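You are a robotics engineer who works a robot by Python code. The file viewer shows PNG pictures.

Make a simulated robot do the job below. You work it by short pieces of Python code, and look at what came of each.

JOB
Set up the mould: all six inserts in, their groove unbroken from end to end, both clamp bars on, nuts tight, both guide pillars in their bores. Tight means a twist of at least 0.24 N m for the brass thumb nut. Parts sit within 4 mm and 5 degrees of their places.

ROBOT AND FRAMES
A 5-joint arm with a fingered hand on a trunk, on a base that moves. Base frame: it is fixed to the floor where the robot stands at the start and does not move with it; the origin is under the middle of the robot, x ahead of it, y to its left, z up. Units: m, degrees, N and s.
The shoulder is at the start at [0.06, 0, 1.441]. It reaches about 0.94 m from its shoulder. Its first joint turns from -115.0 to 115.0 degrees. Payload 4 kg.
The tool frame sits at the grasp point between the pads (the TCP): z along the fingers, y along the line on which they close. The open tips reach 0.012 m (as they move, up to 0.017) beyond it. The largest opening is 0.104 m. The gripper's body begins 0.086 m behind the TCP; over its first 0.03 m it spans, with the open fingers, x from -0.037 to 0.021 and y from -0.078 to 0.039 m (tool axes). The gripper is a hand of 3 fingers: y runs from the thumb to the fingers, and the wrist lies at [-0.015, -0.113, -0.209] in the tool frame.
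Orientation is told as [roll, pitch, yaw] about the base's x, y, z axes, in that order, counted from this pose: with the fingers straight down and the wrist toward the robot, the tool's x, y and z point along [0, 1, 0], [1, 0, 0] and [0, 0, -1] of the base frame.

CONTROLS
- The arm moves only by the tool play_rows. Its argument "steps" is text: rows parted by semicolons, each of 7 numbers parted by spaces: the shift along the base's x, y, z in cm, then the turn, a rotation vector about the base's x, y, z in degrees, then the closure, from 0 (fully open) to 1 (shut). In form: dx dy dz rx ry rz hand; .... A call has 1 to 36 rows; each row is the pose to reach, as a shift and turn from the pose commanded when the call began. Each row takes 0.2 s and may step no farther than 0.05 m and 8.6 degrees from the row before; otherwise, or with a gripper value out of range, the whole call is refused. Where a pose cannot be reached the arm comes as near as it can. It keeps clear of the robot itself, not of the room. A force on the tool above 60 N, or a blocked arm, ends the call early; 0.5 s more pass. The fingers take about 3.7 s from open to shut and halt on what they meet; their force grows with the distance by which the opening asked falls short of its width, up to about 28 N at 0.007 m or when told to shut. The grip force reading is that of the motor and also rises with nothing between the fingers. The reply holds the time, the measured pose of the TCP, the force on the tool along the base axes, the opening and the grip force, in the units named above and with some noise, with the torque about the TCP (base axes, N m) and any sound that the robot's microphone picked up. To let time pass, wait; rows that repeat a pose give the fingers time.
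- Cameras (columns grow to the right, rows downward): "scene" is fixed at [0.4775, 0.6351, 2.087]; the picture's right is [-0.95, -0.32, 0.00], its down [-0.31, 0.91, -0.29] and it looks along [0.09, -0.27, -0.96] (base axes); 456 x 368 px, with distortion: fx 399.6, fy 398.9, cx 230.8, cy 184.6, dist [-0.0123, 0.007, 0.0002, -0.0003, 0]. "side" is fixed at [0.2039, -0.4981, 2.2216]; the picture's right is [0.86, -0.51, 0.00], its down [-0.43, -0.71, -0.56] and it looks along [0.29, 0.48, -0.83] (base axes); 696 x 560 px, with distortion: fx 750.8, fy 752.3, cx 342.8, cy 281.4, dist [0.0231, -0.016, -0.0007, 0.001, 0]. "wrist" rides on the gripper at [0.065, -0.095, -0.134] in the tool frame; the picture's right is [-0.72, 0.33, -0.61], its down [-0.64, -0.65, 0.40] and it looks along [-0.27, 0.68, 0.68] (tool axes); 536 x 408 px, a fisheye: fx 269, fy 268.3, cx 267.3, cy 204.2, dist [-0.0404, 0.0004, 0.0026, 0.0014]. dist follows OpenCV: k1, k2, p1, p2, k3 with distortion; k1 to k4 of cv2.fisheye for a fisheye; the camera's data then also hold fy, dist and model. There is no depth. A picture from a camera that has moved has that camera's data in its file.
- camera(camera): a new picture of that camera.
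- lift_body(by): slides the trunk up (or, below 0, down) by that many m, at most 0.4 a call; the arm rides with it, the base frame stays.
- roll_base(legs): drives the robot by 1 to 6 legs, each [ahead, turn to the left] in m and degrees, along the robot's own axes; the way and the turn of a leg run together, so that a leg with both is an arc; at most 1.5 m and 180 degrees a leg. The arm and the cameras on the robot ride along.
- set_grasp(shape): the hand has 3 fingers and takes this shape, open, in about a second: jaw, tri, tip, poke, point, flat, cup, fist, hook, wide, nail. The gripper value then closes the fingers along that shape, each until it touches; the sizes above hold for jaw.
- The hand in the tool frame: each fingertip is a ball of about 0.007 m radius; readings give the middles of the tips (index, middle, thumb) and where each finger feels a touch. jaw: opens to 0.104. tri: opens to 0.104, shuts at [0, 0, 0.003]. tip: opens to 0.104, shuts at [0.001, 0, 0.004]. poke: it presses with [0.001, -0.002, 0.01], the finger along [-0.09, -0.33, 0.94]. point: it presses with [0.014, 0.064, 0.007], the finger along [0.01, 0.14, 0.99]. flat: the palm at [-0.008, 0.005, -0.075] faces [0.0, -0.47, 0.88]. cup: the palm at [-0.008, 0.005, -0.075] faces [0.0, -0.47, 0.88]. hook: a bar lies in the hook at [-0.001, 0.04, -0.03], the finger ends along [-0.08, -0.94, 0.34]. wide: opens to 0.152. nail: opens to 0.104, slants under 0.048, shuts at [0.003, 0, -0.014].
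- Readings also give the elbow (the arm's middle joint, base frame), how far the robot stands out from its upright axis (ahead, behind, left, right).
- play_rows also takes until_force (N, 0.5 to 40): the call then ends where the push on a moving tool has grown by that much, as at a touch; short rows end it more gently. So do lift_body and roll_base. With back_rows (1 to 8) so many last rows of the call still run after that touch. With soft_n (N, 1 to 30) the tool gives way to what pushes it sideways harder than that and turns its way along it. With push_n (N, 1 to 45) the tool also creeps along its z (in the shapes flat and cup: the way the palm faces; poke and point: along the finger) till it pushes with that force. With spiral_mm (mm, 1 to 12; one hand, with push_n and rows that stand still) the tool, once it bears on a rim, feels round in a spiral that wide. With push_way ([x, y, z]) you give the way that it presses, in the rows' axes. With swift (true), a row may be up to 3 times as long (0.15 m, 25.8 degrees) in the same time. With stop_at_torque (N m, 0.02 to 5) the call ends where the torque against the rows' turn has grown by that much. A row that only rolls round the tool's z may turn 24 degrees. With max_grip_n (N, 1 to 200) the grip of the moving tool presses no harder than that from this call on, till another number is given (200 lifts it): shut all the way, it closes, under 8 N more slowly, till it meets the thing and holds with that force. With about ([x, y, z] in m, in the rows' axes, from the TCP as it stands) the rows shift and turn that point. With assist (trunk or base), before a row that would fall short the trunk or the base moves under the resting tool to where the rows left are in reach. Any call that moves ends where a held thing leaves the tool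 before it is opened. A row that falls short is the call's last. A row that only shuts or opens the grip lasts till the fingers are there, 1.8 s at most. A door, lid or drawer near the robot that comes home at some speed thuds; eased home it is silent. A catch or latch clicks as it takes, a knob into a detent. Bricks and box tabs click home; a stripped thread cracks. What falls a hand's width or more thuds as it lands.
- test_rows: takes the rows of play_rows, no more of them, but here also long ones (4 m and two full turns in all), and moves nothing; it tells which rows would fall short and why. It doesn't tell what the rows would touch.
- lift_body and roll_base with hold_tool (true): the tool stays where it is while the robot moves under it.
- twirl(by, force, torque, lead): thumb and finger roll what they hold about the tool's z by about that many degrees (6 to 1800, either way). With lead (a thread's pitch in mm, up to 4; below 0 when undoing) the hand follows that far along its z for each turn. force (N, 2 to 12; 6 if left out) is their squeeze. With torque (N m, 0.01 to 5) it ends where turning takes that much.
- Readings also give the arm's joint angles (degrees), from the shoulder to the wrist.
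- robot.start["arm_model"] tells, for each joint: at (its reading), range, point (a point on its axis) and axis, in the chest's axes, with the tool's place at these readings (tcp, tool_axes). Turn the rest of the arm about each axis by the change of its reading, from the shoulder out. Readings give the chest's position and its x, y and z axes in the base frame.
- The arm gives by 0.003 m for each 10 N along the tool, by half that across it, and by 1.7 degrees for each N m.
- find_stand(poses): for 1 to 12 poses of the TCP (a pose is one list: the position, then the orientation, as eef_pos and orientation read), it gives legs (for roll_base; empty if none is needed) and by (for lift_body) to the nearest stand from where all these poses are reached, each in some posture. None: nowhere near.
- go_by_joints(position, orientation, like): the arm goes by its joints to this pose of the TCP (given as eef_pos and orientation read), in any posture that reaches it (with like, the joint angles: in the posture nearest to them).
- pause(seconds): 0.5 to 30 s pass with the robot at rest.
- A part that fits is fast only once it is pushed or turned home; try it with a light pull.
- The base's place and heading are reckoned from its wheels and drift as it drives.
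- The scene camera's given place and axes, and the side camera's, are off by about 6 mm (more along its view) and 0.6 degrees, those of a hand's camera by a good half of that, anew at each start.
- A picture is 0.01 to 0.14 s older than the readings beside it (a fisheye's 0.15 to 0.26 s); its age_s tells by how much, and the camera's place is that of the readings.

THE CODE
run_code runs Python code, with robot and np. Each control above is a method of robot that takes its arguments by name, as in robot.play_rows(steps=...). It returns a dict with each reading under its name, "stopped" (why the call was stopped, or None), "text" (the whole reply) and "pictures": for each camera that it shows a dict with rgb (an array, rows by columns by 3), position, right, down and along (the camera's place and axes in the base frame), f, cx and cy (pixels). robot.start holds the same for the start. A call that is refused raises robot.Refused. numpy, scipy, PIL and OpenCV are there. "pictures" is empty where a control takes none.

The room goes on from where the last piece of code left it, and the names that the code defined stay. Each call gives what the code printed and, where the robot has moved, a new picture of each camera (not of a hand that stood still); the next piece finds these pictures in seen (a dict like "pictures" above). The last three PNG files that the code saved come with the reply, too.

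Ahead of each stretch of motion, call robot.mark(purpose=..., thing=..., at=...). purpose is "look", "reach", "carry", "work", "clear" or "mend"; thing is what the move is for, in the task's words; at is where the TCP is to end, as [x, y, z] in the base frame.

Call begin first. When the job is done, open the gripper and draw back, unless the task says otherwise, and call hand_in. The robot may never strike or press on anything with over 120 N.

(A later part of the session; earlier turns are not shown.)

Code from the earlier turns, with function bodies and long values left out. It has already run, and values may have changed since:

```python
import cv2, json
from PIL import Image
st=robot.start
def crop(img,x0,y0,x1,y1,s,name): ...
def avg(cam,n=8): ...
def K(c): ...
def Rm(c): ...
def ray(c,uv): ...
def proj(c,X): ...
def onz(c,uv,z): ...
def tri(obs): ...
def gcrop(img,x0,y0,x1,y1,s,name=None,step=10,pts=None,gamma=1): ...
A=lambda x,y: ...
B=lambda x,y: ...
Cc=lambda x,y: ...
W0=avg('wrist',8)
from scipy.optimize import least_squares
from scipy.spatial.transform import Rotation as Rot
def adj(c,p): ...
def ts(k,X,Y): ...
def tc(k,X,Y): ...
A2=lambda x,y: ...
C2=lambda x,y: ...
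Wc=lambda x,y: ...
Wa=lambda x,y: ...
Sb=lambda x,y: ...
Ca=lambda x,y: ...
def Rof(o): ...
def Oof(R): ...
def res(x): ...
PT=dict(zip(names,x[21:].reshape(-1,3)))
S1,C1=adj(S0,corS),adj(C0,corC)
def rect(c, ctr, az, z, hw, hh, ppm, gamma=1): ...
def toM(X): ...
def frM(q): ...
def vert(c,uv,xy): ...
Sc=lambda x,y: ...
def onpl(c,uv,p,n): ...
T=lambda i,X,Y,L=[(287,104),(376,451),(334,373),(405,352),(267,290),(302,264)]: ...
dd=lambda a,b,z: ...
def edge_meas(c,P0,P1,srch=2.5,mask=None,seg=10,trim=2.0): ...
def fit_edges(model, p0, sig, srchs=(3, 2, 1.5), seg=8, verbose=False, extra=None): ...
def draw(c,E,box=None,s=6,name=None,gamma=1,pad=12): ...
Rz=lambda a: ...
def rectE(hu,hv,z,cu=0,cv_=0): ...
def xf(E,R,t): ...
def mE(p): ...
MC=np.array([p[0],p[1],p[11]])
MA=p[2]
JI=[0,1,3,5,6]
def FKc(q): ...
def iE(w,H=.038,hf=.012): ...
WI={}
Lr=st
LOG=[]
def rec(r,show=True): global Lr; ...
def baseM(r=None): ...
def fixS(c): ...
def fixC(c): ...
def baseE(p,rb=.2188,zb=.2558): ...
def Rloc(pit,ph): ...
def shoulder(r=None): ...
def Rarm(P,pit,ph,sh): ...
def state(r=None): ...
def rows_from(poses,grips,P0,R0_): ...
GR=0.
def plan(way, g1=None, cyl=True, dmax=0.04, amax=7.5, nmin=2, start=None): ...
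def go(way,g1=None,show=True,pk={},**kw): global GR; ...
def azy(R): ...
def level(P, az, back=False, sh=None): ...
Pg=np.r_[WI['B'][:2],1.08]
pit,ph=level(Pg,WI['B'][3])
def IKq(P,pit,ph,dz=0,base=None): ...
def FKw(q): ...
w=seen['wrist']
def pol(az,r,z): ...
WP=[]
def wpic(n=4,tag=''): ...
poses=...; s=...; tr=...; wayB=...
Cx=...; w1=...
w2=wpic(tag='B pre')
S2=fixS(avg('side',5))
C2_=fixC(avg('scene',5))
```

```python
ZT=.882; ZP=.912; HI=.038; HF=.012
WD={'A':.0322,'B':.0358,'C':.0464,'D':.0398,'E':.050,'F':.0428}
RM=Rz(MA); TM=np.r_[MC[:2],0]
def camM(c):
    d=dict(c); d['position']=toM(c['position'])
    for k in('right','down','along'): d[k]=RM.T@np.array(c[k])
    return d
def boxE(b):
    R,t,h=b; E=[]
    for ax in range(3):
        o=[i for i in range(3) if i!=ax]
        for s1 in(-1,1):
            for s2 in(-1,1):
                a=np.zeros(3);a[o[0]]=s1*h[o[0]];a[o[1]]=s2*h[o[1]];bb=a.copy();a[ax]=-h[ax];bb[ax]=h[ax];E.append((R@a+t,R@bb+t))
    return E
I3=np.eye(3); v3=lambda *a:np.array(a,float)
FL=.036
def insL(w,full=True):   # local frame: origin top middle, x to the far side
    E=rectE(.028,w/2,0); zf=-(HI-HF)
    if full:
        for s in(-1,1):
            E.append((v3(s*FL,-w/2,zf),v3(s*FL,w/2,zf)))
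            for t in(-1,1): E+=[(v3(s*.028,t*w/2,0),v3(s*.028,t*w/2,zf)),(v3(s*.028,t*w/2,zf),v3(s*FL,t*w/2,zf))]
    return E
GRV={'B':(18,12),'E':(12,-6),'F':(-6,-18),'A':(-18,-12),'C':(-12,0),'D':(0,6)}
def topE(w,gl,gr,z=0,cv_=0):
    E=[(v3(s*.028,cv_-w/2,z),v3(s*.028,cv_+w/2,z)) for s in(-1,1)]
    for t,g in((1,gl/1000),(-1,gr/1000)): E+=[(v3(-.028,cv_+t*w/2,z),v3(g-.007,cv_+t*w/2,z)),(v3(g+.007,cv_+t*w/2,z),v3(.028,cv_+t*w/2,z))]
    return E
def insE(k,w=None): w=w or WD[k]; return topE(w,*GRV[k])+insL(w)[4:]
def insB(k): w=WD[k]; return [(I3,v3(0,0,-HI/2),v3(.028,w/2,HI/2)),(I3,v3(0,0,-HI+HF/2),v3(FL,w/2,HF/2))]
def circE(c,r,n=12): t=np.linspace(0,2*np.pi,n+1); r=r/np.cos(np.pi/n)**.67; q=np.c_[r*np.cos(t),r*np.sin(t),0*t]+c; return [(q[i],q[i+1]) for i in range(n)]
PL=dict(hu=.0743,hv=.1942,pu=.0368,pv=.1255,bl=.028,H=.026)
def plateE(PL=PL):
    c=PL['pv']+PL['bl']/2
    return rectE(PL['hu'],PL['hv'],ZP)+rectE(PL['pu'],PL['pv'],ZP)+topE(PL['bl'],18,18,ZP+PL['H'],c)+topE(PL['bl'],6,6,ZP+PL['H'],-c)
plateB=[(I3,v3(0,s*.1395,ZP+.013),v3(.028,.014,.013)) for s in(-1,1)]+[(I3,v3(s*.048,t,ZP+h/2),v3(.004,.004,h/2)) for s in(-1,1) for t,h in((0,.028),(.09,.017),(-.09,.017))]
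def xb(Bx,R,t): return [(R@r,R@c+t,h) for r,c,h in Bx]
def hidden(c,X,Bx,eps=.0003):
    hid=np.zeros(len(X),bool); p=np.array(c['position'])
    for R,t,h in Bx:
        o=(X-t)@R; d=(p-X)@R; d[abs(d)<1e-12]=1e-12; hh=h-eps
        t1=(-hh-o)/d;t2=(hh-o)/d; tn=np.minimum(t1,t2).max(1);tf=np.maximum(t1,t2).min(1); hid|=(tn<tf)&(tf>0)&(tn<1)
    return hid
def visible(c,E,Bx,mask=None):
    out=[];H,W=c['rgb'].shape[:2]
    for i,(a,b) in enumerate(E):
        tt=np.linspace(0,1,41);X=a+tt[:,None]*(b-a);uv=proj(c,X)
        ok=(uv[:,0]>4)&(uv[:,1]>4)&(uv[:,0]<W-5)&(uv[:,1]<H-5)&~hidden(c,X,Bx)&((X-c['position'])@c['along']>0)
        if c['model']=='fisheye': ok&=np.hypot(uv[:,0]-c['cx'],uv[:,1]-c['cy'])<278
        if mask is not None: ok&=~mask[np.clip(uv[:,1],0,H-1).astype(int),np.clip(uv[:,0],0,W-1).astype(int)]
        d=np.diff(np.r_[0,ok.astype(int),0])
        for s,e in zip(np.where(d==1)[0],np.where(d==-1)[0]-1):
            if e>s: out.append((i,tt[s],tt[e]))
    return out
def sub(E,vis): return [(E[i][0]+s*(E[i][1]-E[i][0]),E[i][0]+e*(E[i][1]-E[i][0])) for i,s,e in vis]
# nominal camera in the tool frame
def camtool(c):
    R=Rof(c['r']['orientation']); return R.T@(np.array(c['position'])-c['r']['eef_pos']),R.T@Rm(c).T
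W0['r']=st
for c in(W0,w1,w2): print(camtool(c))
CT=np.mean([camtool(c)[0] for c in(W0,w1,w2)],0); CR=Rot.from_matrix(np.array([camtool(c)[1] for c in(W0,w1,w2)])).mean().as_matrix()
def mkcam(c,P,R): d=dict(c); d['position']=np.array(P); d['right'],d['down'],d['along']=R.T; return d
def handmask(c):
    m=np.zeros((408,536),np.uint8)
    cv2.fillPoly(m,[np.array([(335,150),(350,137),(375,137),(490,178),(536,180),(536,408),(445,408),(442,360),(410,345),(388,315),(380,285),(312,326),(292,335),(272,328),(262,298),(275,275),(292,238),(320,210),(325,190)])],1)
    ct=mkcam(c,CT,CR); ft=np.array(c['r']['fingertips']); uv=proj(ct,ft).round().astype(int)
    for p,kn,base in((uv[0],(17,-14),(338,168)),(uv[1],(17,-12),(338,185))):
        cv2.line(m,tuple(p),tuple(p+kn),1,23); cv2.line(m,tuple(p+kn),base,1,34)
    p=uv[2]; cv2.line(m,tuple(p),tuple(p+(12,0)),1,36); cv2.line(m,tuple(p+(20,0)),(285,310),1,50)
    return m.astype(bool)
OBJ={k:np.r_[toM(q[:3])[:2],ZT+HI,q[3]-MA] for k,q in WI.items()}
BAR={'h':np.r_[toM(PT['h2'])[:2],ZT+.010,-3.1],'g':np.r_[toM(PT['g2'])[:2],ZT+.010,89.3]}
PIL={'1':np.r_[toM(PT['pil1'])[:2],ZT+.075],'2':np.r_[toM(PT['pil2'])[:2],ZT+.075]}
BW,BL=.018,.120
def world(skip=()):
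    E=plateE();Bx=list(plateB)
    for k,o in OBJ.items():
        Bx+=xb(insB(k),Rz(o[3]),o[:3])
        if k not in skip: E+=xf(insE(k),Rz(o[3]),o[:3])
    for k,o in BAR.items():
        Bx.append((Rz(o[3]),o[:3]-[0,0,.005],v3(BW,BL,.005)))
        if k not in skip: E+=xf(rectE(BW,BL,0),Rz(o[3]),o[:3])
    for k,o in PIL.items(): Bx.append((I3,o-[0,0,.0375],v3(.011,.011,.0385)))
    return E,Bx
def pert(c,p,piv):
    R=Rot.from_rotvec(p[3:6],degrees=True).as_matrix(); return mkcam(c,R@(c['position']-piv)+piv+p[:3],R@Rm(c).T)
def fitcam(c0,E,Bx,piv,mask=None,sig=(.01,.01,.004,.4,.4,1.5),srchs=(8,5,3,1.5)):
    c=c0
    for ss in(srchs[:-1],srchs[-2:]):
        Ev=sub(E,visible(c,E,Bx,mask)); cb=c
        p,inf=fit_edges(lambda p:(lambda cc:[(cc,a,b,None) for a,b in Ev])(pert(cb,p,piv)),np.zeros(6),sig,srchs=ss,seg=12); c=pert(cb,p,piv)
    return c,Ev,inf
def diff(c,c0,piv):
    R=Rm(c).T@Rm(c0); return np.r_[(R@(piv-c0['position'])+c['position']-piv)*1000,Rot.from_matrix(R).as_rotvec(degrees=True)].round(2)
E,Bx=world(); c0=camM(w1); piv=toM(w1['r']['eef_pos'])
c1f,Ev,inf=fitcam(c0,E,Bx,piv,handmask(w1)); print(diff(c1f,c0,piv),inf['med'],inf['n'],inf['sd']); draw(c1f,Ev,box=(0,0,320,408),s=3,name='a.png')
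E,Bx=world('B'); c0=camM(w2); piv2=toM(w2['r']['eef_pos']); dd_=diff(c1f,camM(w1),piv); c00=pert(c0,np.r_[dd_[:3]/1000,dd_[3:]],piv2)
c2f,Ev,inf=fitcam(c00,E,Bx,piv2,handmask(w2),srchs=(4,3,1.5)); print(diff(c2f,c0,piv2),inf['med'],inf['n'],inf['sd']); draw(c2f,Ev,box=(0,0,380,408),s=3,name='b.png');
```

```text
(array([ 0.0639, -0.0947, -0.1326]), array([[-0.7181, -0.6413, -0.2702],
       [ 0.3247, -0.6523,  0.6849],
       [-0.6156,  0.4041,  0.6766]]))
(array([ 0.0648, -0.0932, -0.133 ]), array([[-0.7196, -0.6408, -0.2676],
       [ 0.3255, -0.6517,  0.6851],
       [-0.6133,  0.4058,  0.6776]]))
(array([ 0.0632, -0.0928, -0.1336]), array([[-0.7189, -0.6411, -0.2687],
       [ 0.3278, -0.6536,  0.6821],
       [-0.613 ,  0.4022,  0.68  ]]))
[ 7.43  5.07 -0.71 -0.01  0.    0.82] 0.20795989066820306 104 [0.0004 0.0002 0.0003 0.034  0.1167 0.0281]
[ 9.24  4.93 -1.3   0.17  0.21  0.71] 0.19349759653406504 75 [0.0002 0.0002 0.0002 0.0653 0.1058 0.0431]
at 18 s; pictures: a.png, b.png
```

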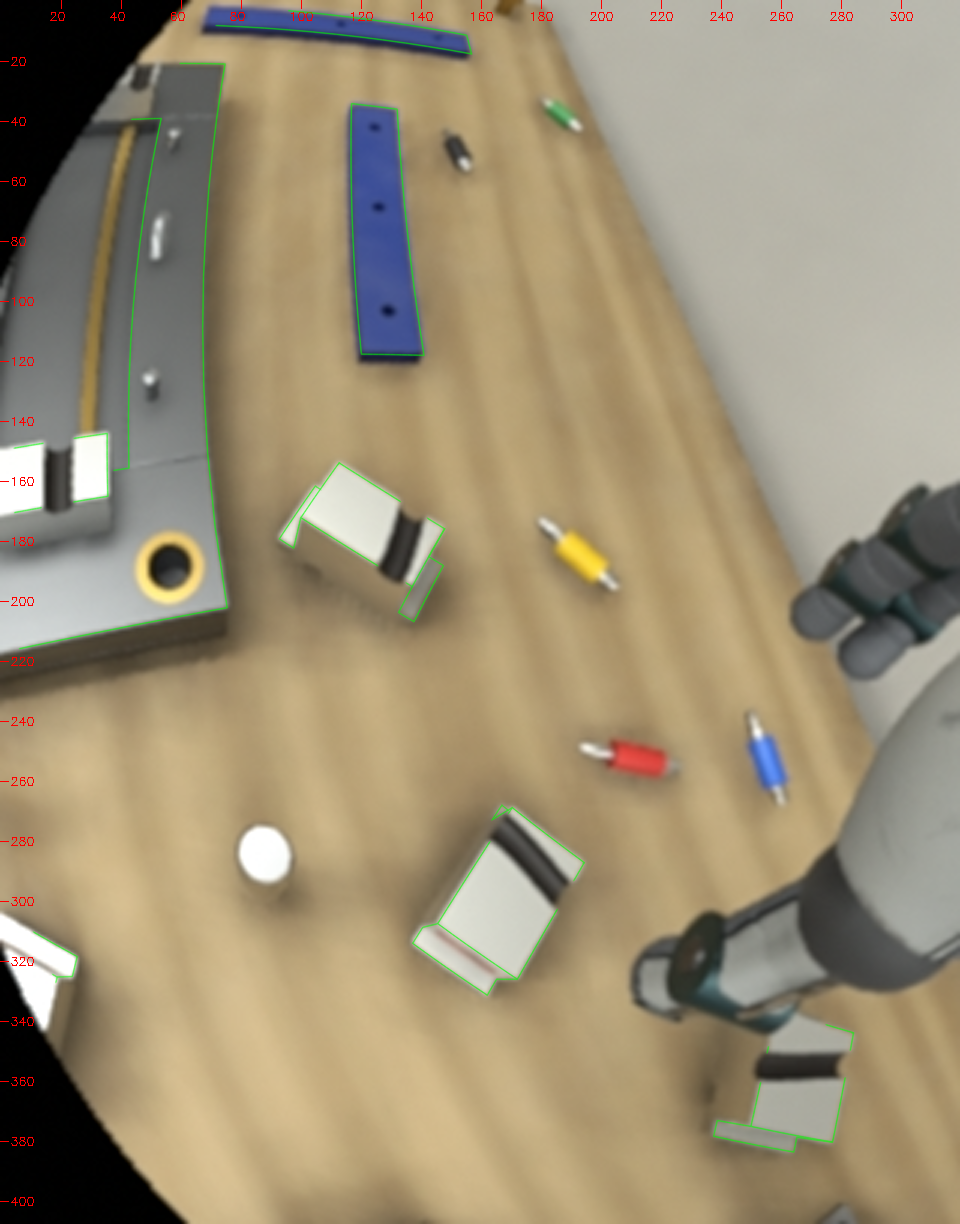

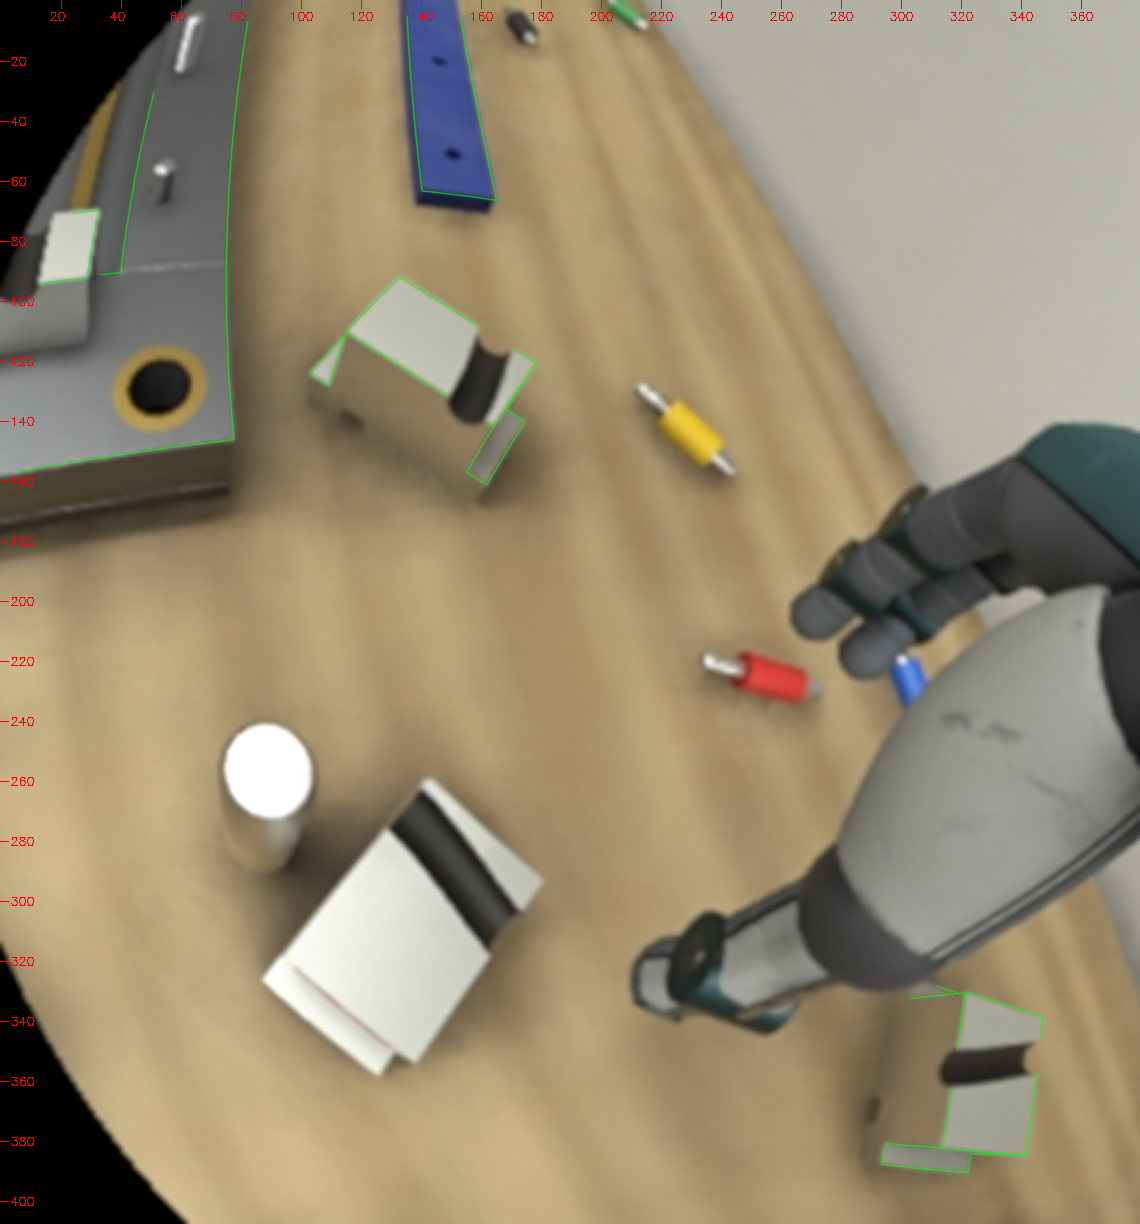

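```python
CT=v3(.0645,-.0945,-.1335)
def toolof(cm): R=Rm(cm).T@CR.T; return cm['position']-R@CT,R
DR=dict(a=-MA,t=-RM.T@TM)
def setDR(cm,r=None):
    r=r or cm['r']; P,R=toolof(cm); D=R@Rof(r['orientation']).T; a=np.degrees(np.arctan2(D[1,0]-D[0,1],D[0,0]+D[1,1]))
    DR['a']=a; DR['t']=P-Rz(a)@np.array(r['eef_pos'])
def o2m(P): return Rz(DR['a'])@np.array(P,float)+DR['t']
def m2o(P): return Rz(-DR['a'])@(np.array(P,float)-DR['t'])
def campred(c): r=c['r']; R=Rz(DR['a'])@Rof(r['orientation']); return mkcam(c,o2m(r['eef_pos'])+R@CT,R@CR)
def baseM(r=None): x,y,h=(r or Lr)['robot x, y, heading']; return np.r_[o2m([x,y,0])[:2],h+DR['a']]
def rec(r,show=True):
    global Lr; Lr=r; LOG.append({k:v for k,v in r.items() if k!='pictures'})
    if show:
        print('t',r['time'],'M',(o2m(r['eef_pos'])*1000).round(1),'o',r['orientation'],'F',r['force'],'T',r['ft_torque'],'w',r['gripper_width'],'g',r['grasp_force'],'q',[r['joint angles'][i] for i in JI],'stop',r['stopped'])
        ex={k:v for k,v in r.items() if k not in st}
        if ex: print('   ',ex)
    return r
setDR(c2f); print(DR,baseM())
def fitobj(cams,Ef,Bf,o,sig=(.003,.003,.0005,2),dims=(),dsig=(),srchs=(4,2,1.5),occ=()):
    vis=[visible(c,xf(Ef(*dims),Rz(o[3]),o[:3]),xb(Bf,Rz(o[3]),o[:3])+list(occ),handmask(c) if c['model']=='fisheye' else None) for c in cams]
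    def m(p): E=xf(Ef(*p[4:]),Rz(p[3]),p[:3]); return [(c,a,b,None) for c,v in zip(cams,vis) for a,b in sub(E,v)]
    p,inf=fit_edges(m,np.r_[o,dims],np.r_[sig,dsig],srchs=srchs,seg=10); return p,[(a,b) for c,a,b,_ in m(p) if c is cams[0]],inf
q=onz(c2f,[(142.5,258.5),(180.5,293),(138,354),(93.5,318)],.92); print(q,q.mean(0))
pB,Ev,inf=fitobj([c2f],lambda w:insE('B',w),insB('B'),np.r_[q.mean(0),31],dims=[WD['B']],dsig=[.001],sig=(.003,.003,.002,4)); print(pB,inf['sd'],inf['med'])
pP,Ev2,inf=fitobj([c2f,c1f],lambda r:circE(v3(0,0,0),r,8),[],np.r_[PIL['2'],0],dims=[.009],dsig=[.001],sig=(.003,.003,.002,.01)); print(pP,inf['sd'])
draw(c2f,Ev+Ev2,name='a.png',s=8)
OBJ['B']=pB[:4].copy(); print('pillar in B frame',Rz(-pB[3])@(pP[:3]-pB[:3]))
for k in 'AC':
    p_,_,inf=fitobj([c2f,c1f,camM(S1),camM(C1)],lambda w:insE(k,w),insB(k),OBJ[k],dims=[WD[k]],dsig=[.001],srchs=(1.5,1)); print(k,p_,inf['sd']); OBJ[k]=p_[:4]
ct=mkcam(w2,CT,CR); uv=proj(ct,Lr['fingertips']); print(uv); gcrop(w2['rgb'],200,180,320,350,7,'b.png',pts=uv);
```

```text
{'a': np.float64(-10.281714600905635), 't': array([-0.5967, -0.2077, -0.0015])} [-0.4194 -0.792  88.6183]
[[ 0.104  -0.2964  0.92  ]
 [ 0.122  -0.3279  0.92  ]
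 [ 0.0736 -0.3561  0.92  ]
 [ 0.055  -0.3245  0.92  ]] [ 0.0887 -0.3262  0.92  ]
[ 0.0887 -0.3262  0.921  30.0504  0.0364] [0.0001 0.0001 0.0004 0.1774 0.0001] 0.11563239628938891
[ 0.0626 -0.2929  0.9538 -0.      0.0087] [0.0002 0.0004 0.0018 0.01   0.0001]
pillar in B frame [-0.0058  0.0419  0.0328]
A [  0.1429  -0.171    0.9199 137.7551   0.0325] [0.0002 0.0002 0.0003 0.2408 0.0002]
C [   0.2365   -0.4571    0.9201 -135.1437    0.0471] [0.0002 0.0002 0.0002 0.2942 0.0002]
[[272.2907 204.744 ]
 [287.9509 217.5969]
 [228.7024 322.3622]]
at 18 s; pictures: a.png, b.png
```

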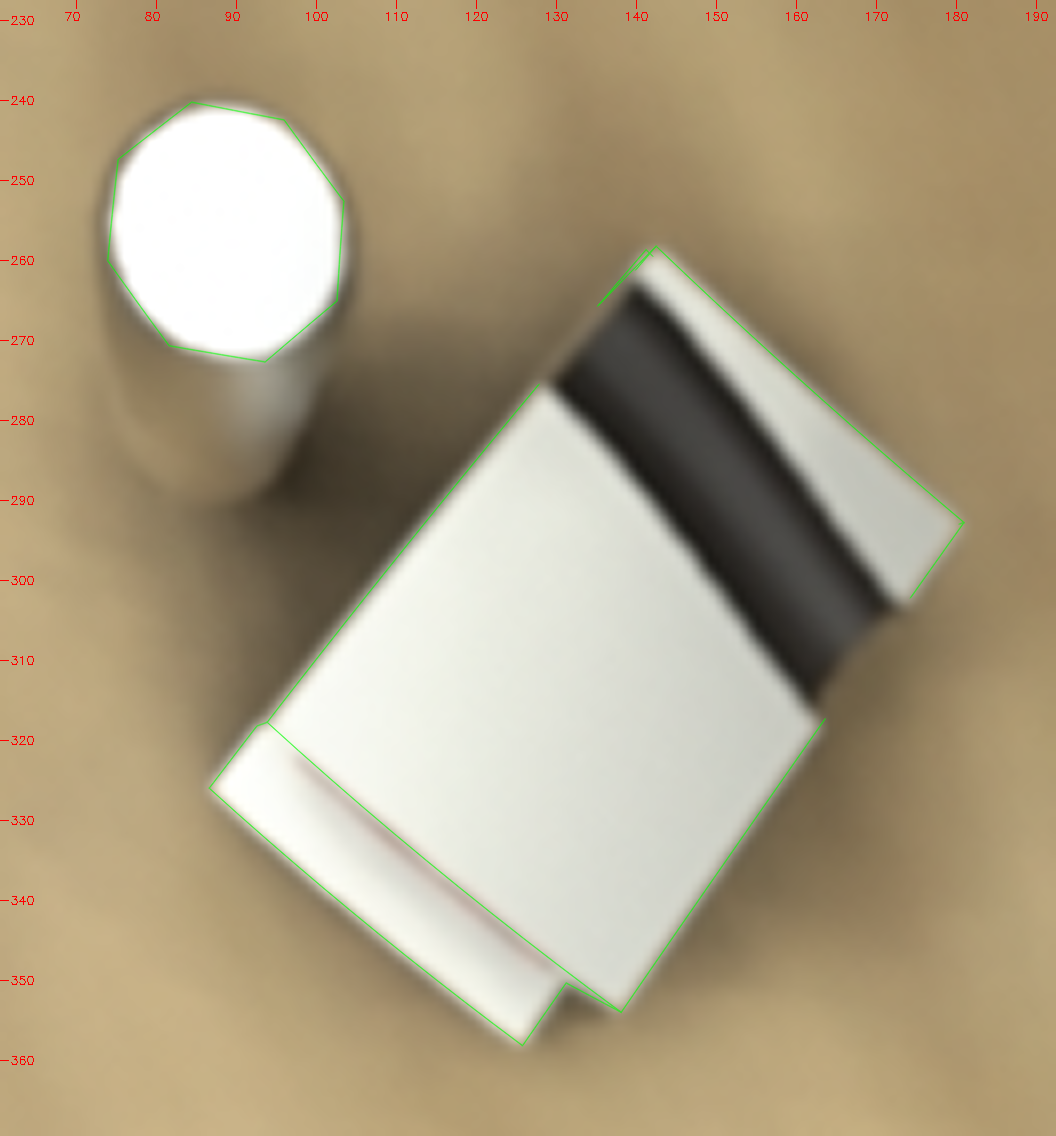

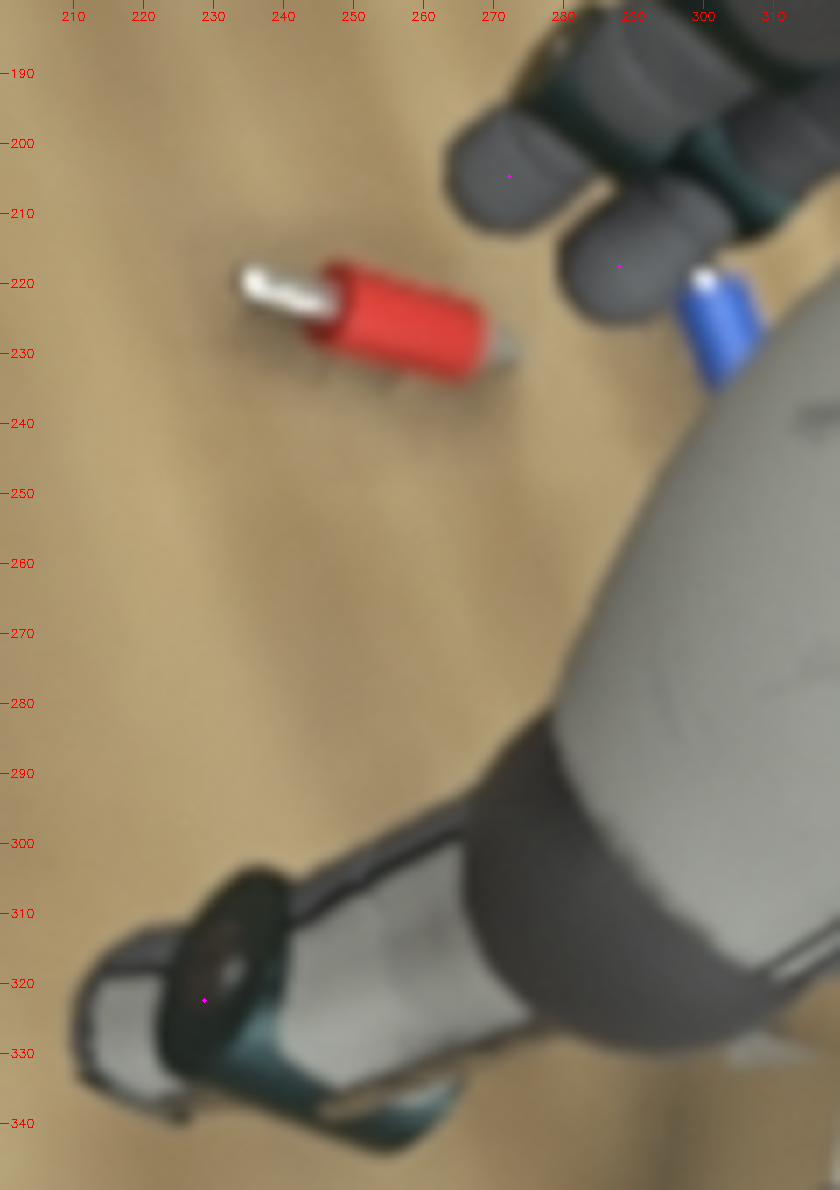

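```python
def grasp_pose(c,az,off=(-.002,0,0)):
    P=m2o(c)
    for i in range(2):
        pit,ph=level(P,az-DR['a']); R=Rarm(P,pit,ph,shoulder()); P=m2o(c)-R@np.array(off)
    return P,pit,ph
def up(s,dz): return (s[0]+v3(0,0,dz),s[1],s[2])
def test(way,g1=None,**pk):
    s,poses,g=plan(way,g1,**pk); t=robot.test_rows(steps=s)['text']
    if not t.startswith('every'): print(t)
    return t.startswith('every')
def look(tag='',skip=(),srchs=(6,4,2.5,1.5),sig=(.006,.006,.003,.4,.4,1),name=None,held=None,n=4,update=True,init=None):
    c=wpic(n,tag); c0=campred(c); piv=o2m(Lr['eef_pos']); E,Bx=world(skip)
    if held is not None:
        P,R=toolof(c0); Bx=Bx+[(r,t,h+.002) for r,t,h in xb(held,R,P)]
    cf,Ev,inf=fitcam(c0 if init is None else pert(c0,np.array(init,float),piv),E,Bx,piv,handmask(c),sig,srchs); c['fit']=cf; cf['Ev']=Ev
    print('look',tag,diff(cf,c0,piv),'med %.2f n %d'%(inf['med'],inf['n']),'sd',(inf['sd']*[1e3,1e3,1e3,1,1,1]).round(2))
    if update: setDR(cf)
    if name: draw(cf,Ev,box=(0,0,420,408),s=3,name=name)
    return cf
g=grasp_pose(np.r_[OBJ['B'][:2],.912],OBJ['B'][3]); print(g,Oof(Rarm(*g,shoulder())))
way=[up(g,.035),g]
robot.mark(purpose='reach',thing='first insert',at=g[0].tolist())
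if test(way,dmax=.02):
    go(way,pk=dict(dmax=.02)); cg=look('B grasp',name='a.png')
    P,R=toolof(cg); print('B in tool',R.T@(OBJ['B'][:3]-P),azy(R)-OBJ['B'][3])
```

```text
(array([0.6942, 0.0072, 0.9137]), np.float64(142.67210000617132), np.float64(8.83101981688057)) [ 5.3562  0.     40.3321]
t 19.3 M [  88.9 -324.5  911. ] o [5.2, 0.1, 40.3] F [0.6, -0.4, 0.1] T [-0.03, 0.01, 0.02] w 0.0827 g 0.0 q [51.3, 69.8, 81.9, -8.8, 8.9] stop None
    {"joints allow a turn about the tool's z of": [0.0, 0.0]}
look B grasp [-2.14  0.52  4.89  0.01  0.22 -0.23] med 0.17 n 80 sd [0.07 0.08 0.21 0.06 0.05 0.02]
B in tool [-0.0024  0.0006 -0.0054] -0.25677168056418154
at 19 s; pictures: scene, wrist, side, a.png
```

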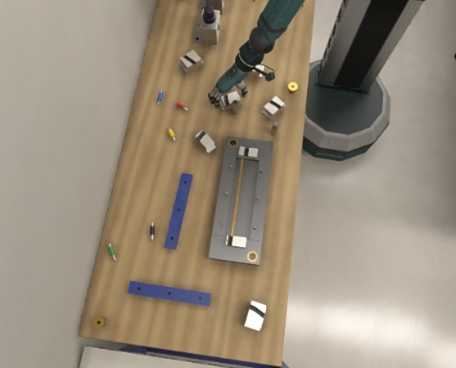

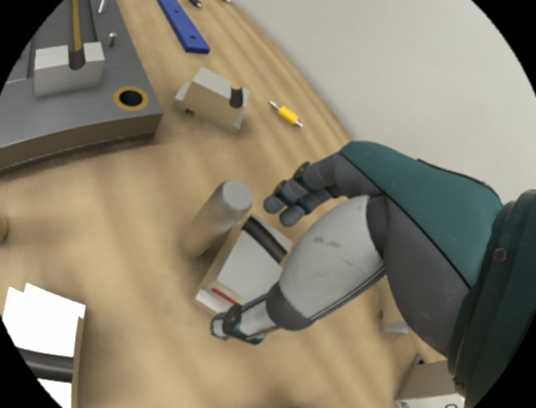

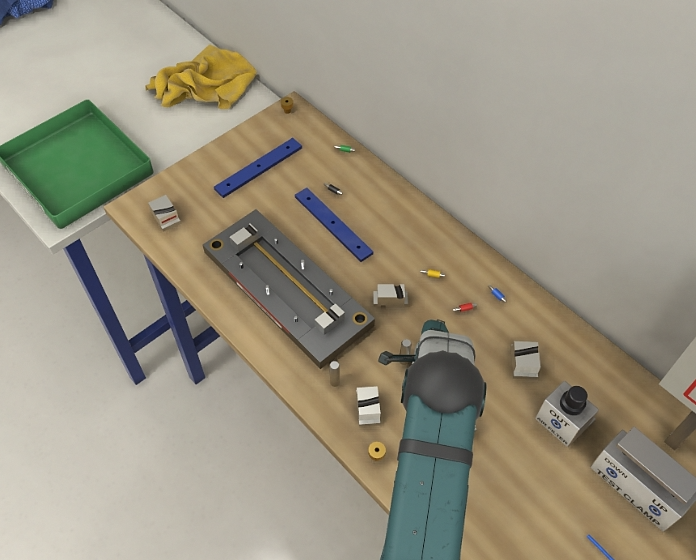

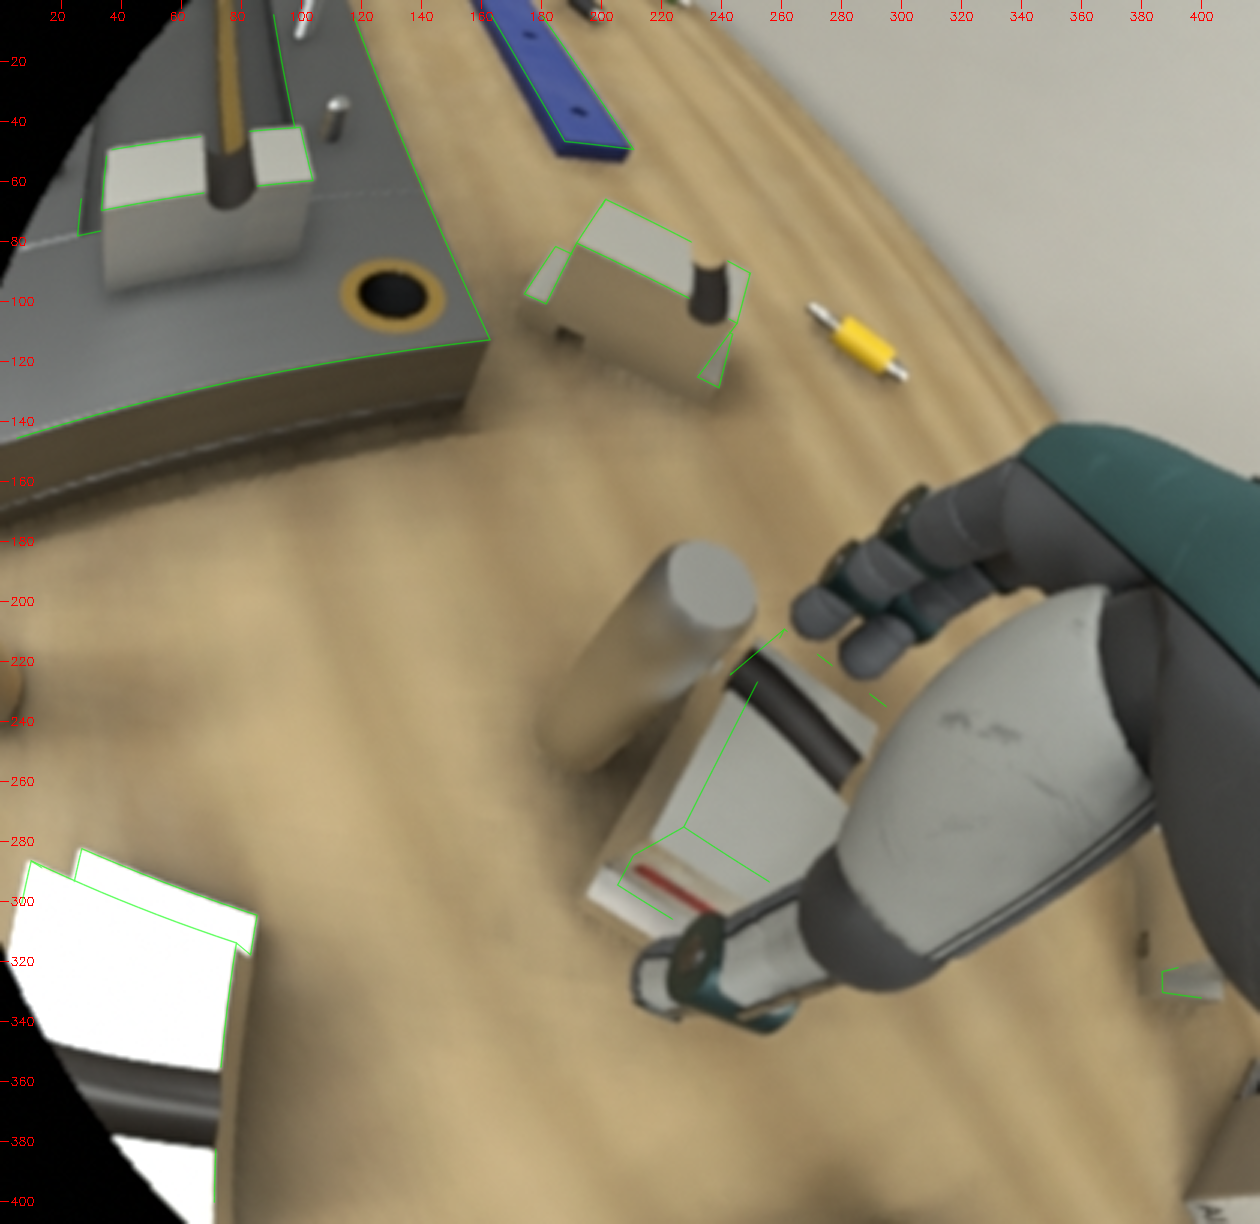

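```python
print(cg['age_s'],w2['age_s'],seen['wrist']['age_s'])
setDR(c2f)
cg=look('B grasp2',skip='B'); print(cg['age_s'])
S3=fixS(avg('side',4)); C3=fixC(avg('scene',5))
o=OBJ['B']+[-.007,0,0,0]
pB2,Ev,inf=fitobj([cg],lambda:insE('B'),insB('B'),o,sig=(.005,.005,.001,3),srchs=(5,3,1.5)); print(pB2,inf['med'])
P,R=toolof(cg); print('B in tool',R.T@(pB2[:3]-P),azy(R)-pB2[3],'pillar in tool',R.T@(PIL['2']-P),'in B',Rz(-pB2[3])@(PIL['2']-pB2[:3]))
draw(cg,Ev+cg['Ev'],box=(0,0,420,408),s=3,name='a.png')
Eb=xf(insE('B'),Rz(pB2[3]),pB2[:3])[:6]
Image.fromarray(np.hstack([draw(camM(c),Eb,box=(205,80,250,120),s=14) for c in(C2_,C3)])).save('b.png')
```

```text
0.233 0.211 0.233
look B grasp2 [-2.13  0.54  4.8   0.03  0.23 -0.22] med 0.17 n 80 sd [0.07 0.08 0.2  0.06 0.05 0.03]
0.233
[ 0.081  -0.3251  0.9206 29.6412] 0.05080158995848838
B in tool [ 0.0023 -0.0056 -0.0046] 0.1568471448958455 pillar in tool [ 0.0427 -0.0061 -0.0374] in B [-0.0005  0.0372  0.0364]
at 19 s; pictures: a.png, b.png
```

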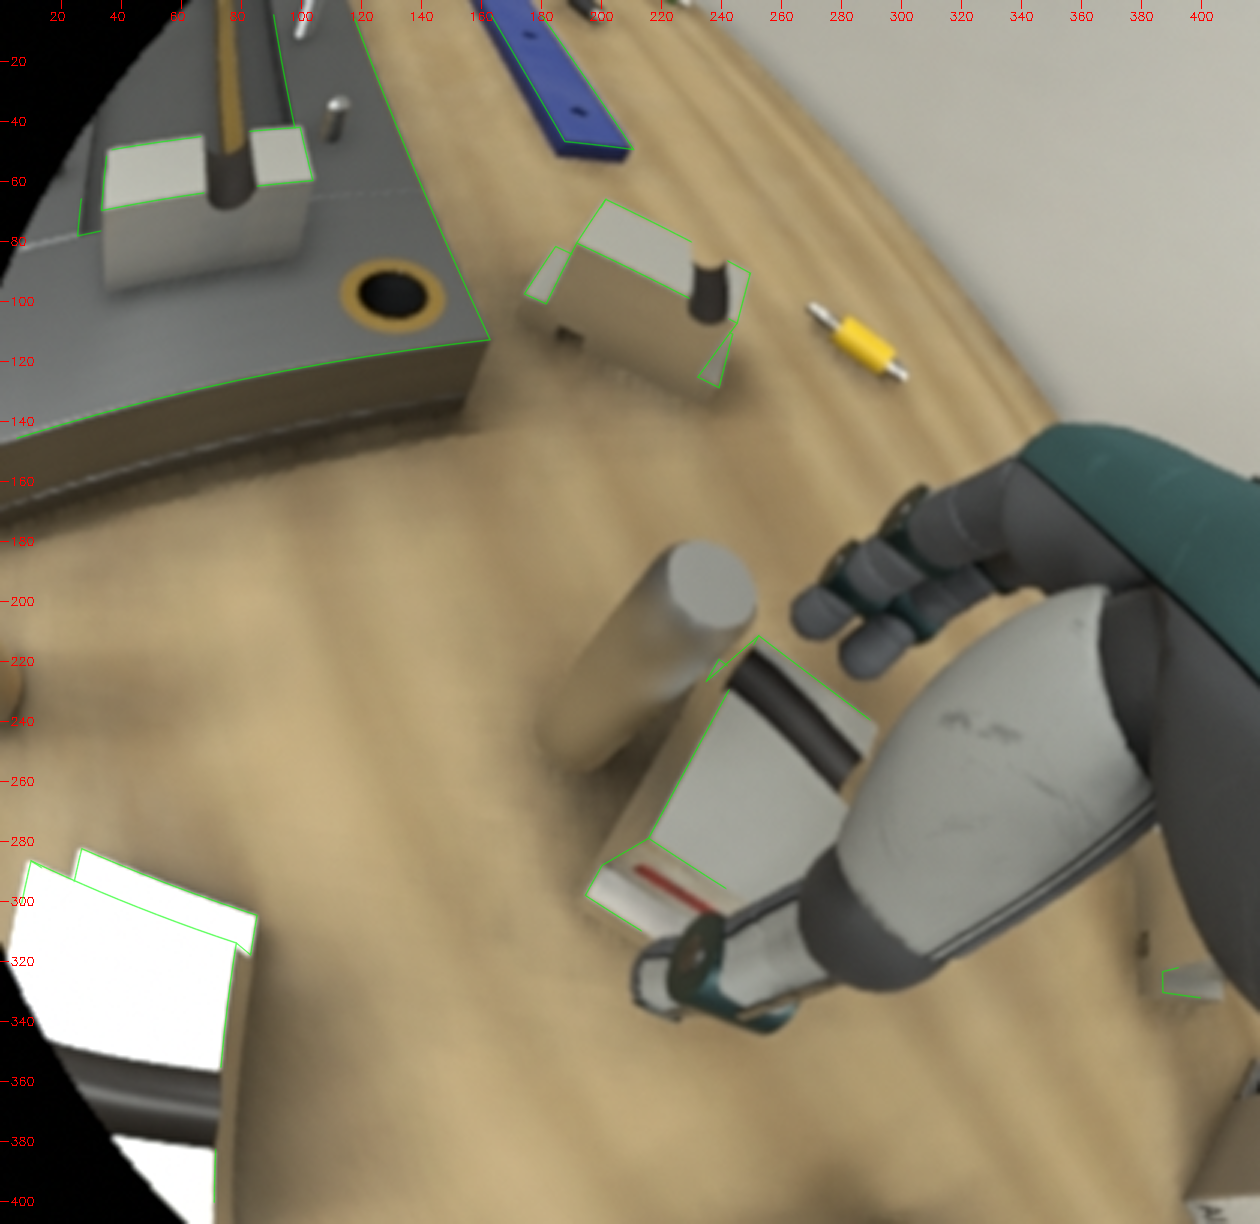

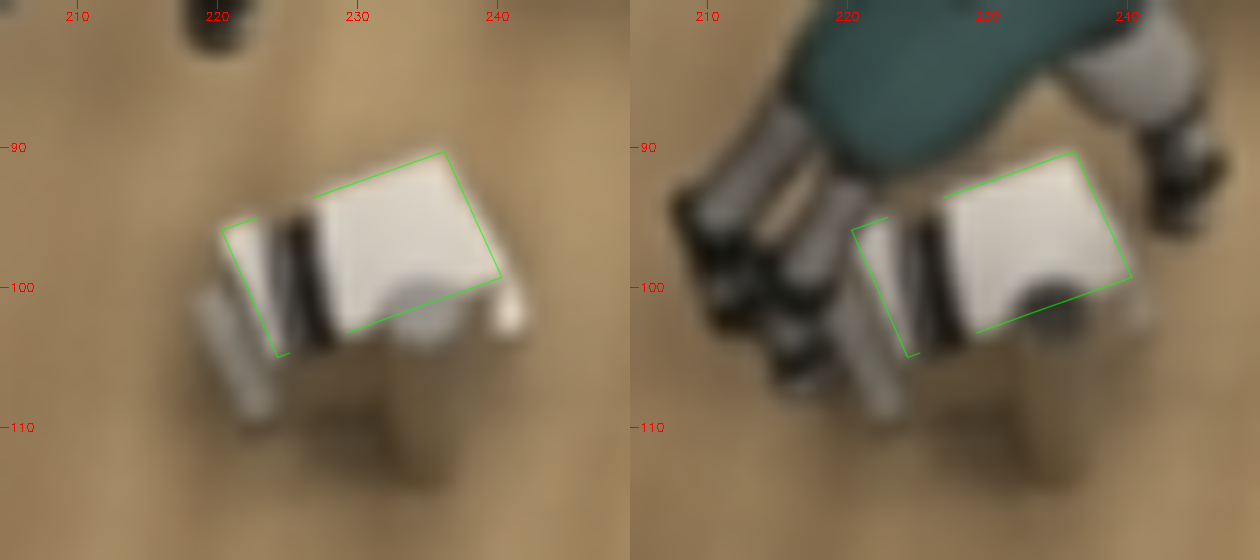

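```python
setDR(c2f); OBJ['B']=pB2.copy(); OBJ['B'][2]=.92
def go(way,g1=None,show=True,pk={},tail=(),**kw):
    # tail: grip values for rows that stay at the last pose
    global GR
    s,poses,g=plan(way,g1,**pk); last=s.split(';')[-1].rsplit(' ',1)[0]
    for t in tail: g=g if t is None else t; s+=';%s %.3f'%(last,g)
    r=robot.play_rows(steps=s,**kw); GR=g; return rec(r,show)
g=grasp_pose(np.r_[OBJ['B'][:2],.912],OBJ['B'][3])
robot.mark(purpose='reach',thing='first insert',at=g[0].tolist())
go([g],.3,tail=[1,1]); print(Lr['fingertips'])
cg=look('B closed',skip='B')
def fitheld(c,Ef,Bf,P0,R0_,sig=(.003,.003,.003,2,2,2),srchs=(4,2.5,1.5),occ=()):
    ct=mkcam(c,CT,CR); vis=visible(ct,xf(Ef,R0_,P0),xb(Bf,R0_,P0)+list(occ),handmask(c))
    ps=lambda p:(Rot.from_rotvec(p[3:],degrees=True).as_matrix()@R0_,P0+p[:3])
    p,inf=fit_edges(lambda p:[(ct,a,b,None) for a,b in sub(xf(Ef,*ps(p)),vis)],np.zeros(6),sig,srchs=srchs,seg=8)
    print('held',(p*[1e3,1e3,1e3,1,1,1]).round(2),'sd',(inf['sd']*[1e3,1e3,1e3,1,1,1]).round(2),'med %.2f n %d'%(inf['med'],inf['n']))
    R,P=ps(p); return P,R,ct,sub(xf(Ef,R,P),vis)
pB3,Ev,inf=fitobj([cg],lambda:insE('B'),insB('B'),OBJ['B'],sig=(.003,.003,.001,3)); print(pB3,inf['med'])
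P,R=toolof(cg); HP,HR=R.T@(pB3[:3]-P),R.T@Rz(pB3[3]); print(HP,'tips in B',(np.array(Lr['fingertips'])-HP)@HR)
draw(cg,Ev,box=(160,170,330,340),s=7,name='a.png');
```

```text
t 20.7 M [  81.6 -324.2  911.3] o [5.7, 0.1, 40.2] F [0.3, 1.2, -0.7] T [-0.06, 0.01, 0.03] w 0.047 g 28.0 q [50.9, 69.0, 83.8, -10.1, 9.5] stop None
    {'mean force': [0.27, 0.4, 0.29], 'touch': [[0.0056, 0.0306, 0.0046], [-0.0108, 0.0307, 0.0036], [0.0001, -0.0261, 0.0033]], "joints allow a turn about the tool's z of": [0.0, 0.0]}
[[0.0063, 0.0337, 0.0036], [-0.0113, 0.0348, 0.0045], [-0.0004, -0.0311, 0.0033]]
look B closed [-3.17  1.94  0.44  0.16 -0.01 -0.15] med 0.18 n 82 sd [0.07 0.08 0.24 0.07 0.05 0.03]
[ 0.082  -0.3249  0.9202 31.1907] 0.082914227828911
[-0.0032  0.0018 -0.0088] tips in B [[ 0.0321  0.0099 -0.0114]
 [ 0.0328 -0.0076 -0.0141]
 [-0.0328  0.0048 -0.0118]]
at 21 s; pictures: scene, wrist, side, a.png
```

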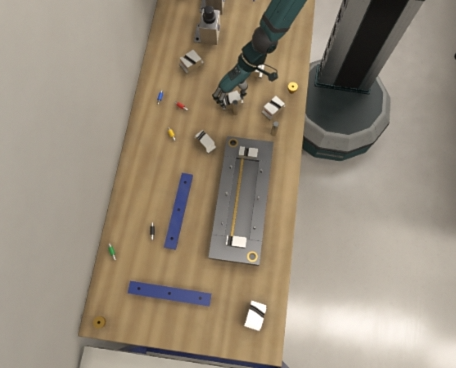

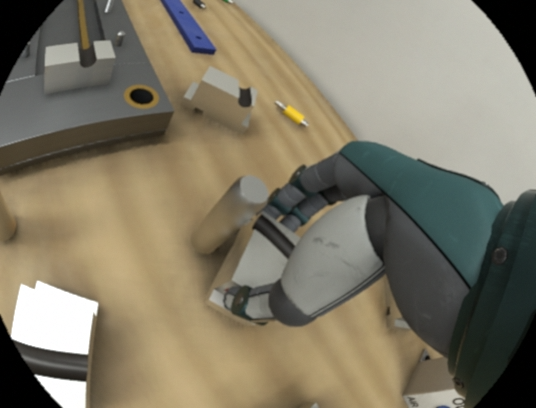

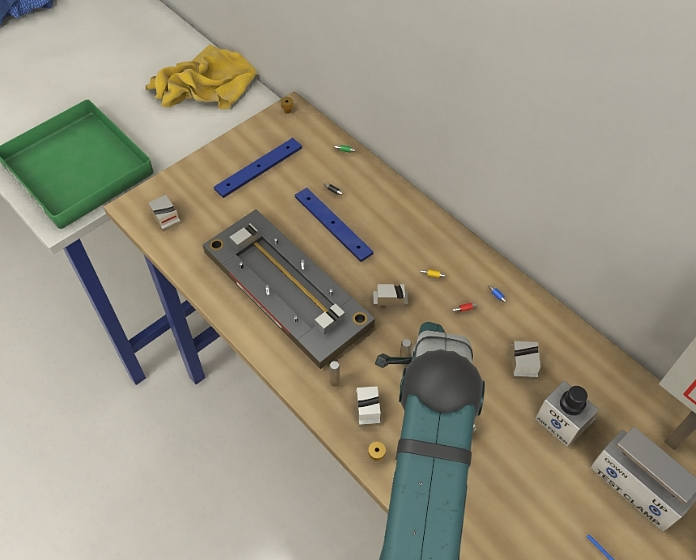

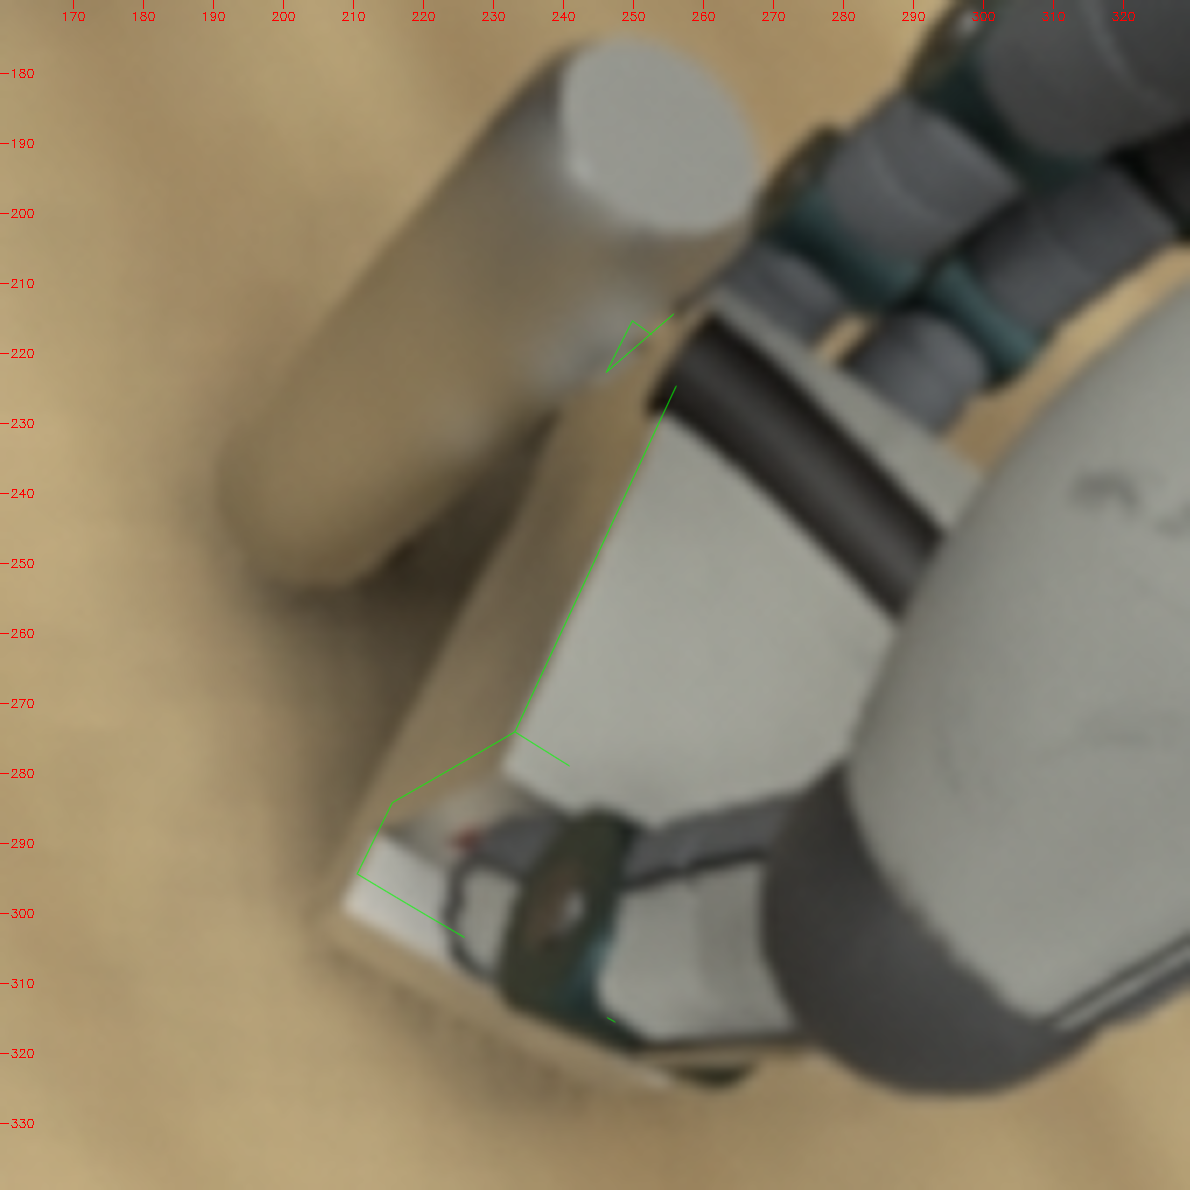

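```python
def heldmask(c):
    m=np.zeros((408,536),np.uint8)
    cv2.fillPoly(m,[np.array([(221,290),(229,285),(241,282),(252,284),(271,280),(278,273),(285,255),(295,234),(318,206),(360,185),(536,180),(536,408),(400,408),(380,290),(312,326),(292,331),(264,328),(250,325),(231,316),(221,308)])],1)
    return m.astype(bool)
def fitobj(cams,Ef,Bf,o,sig=(.003,.003,.0005,2),dims=(),dsig=(),srchs=(4,2,1.5),occ=(),mk=None):
    mk=mk or handmask
    vis=[visible(c,xf(Ef(*dims),Rz(o[3]),o[:3]),xb(Bf,Rz(o[3]),o[:3])+list(occ),mk(c) if c['model']=='fisheye' else None) for c in cams]
    def m(p): E=xf(Ef(*p[4:]),Rz(p[3]),p[:3]); return [(c,a,b,None) for c,v in zip(cams,vis) for a,b in sub(E,v)]
    p,inf=fit_edges(m,np.r_[o,dims],np.r_[sig,dsig],srchs=srchs,seg=10); return p,[(a,b) for c,a,b,_ in m(p) if c is cams[0]],inf
o=pB3+np.r_[Rz(30)@v3(-.0045,0,0),0]
pB3,Ev,inf=fitobj([cg],lambda:insE('B'),insB('B'),o,sig=(.003,.003,.0005,3),mk=heldmask); print(pB3,inf['med'])
P,R=toolof(cg); HP,HR=R.T@(pB3[:3]-P),R.T@Rz(pB3[3]); print(HP,'touch in B',(np.array(Lr['touch'])-HP)@HR)
draw(cg,Ev,box=(160,170,330,340),s=7,name='a.png')
Bc=Rm(cg)@(pB3[:3]-cg['position']); BRc=Rm(cg)@Rz(pB3[3]); touch=np.array(Lr['touch']); CT0,CR0=CT.copy(),CR.copy()
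def res(x):
    ct=CT0+x[:3]; cr=Rot.from_rotvec(x[3:]).as_matrix()@CR0; c=mkcam(w2,ct,cr); tb=(touch-(ct+cr@Bc))@(cr@BRc)
    uv=proj(c,w2['r']['fingertips']); r=[(CR0.T@x[:3])/[.003,.003,.005],x[3:]/.005,((uv[:2]-[(272,204.3),(288.2,217.2)])/.4).ravel(),(uv[2]-[223.5,325])/3,[(tb[:2,0].mean()+tb[2,0])/2/.0005]]
    for cf in(c1f,c2f,cg): r.append(((Rm(cf).T@cr.T)[2]-Rof(cf['r']['orientation'])[2])/.002)
    return np.concatenate(r)
s=least_squares(res,np.zeros(6),x_scale=.003); print(s.x,s.fun.round(1))
C4=camM(fixC(avg('scene',5))); draw(C4,xf(insE('B'),Rz(pB3[3]),pB3[:3])[:6],box=(200,75,255,120),s=14,name='b.png');
```

```text
[ 0.0788 -0.3267  0.9205 31.5375] 0.07017125351941567
[-0.003  -0.0019 -0.0092] touch in B [[ 0.0328  0.009  -0.0128]
 [ 0.0324 -0.0074 -0.0135]
 [-0.0241  0.0051 -0.0121]]
[-0.0029  0.0042  0.0041  0.0005  0.0026 -0.0017] [ 0.3  0.3  1.3  0.1  0.5 -0.3 -0.1 -0.4 -0.1  0.5  0.9  0.4  0.2 -0.6  0.9  0.   0.9 -1.8  0.  -0.1  1.  -0. ]
at 21 s; pictures: a.png, b.png
```

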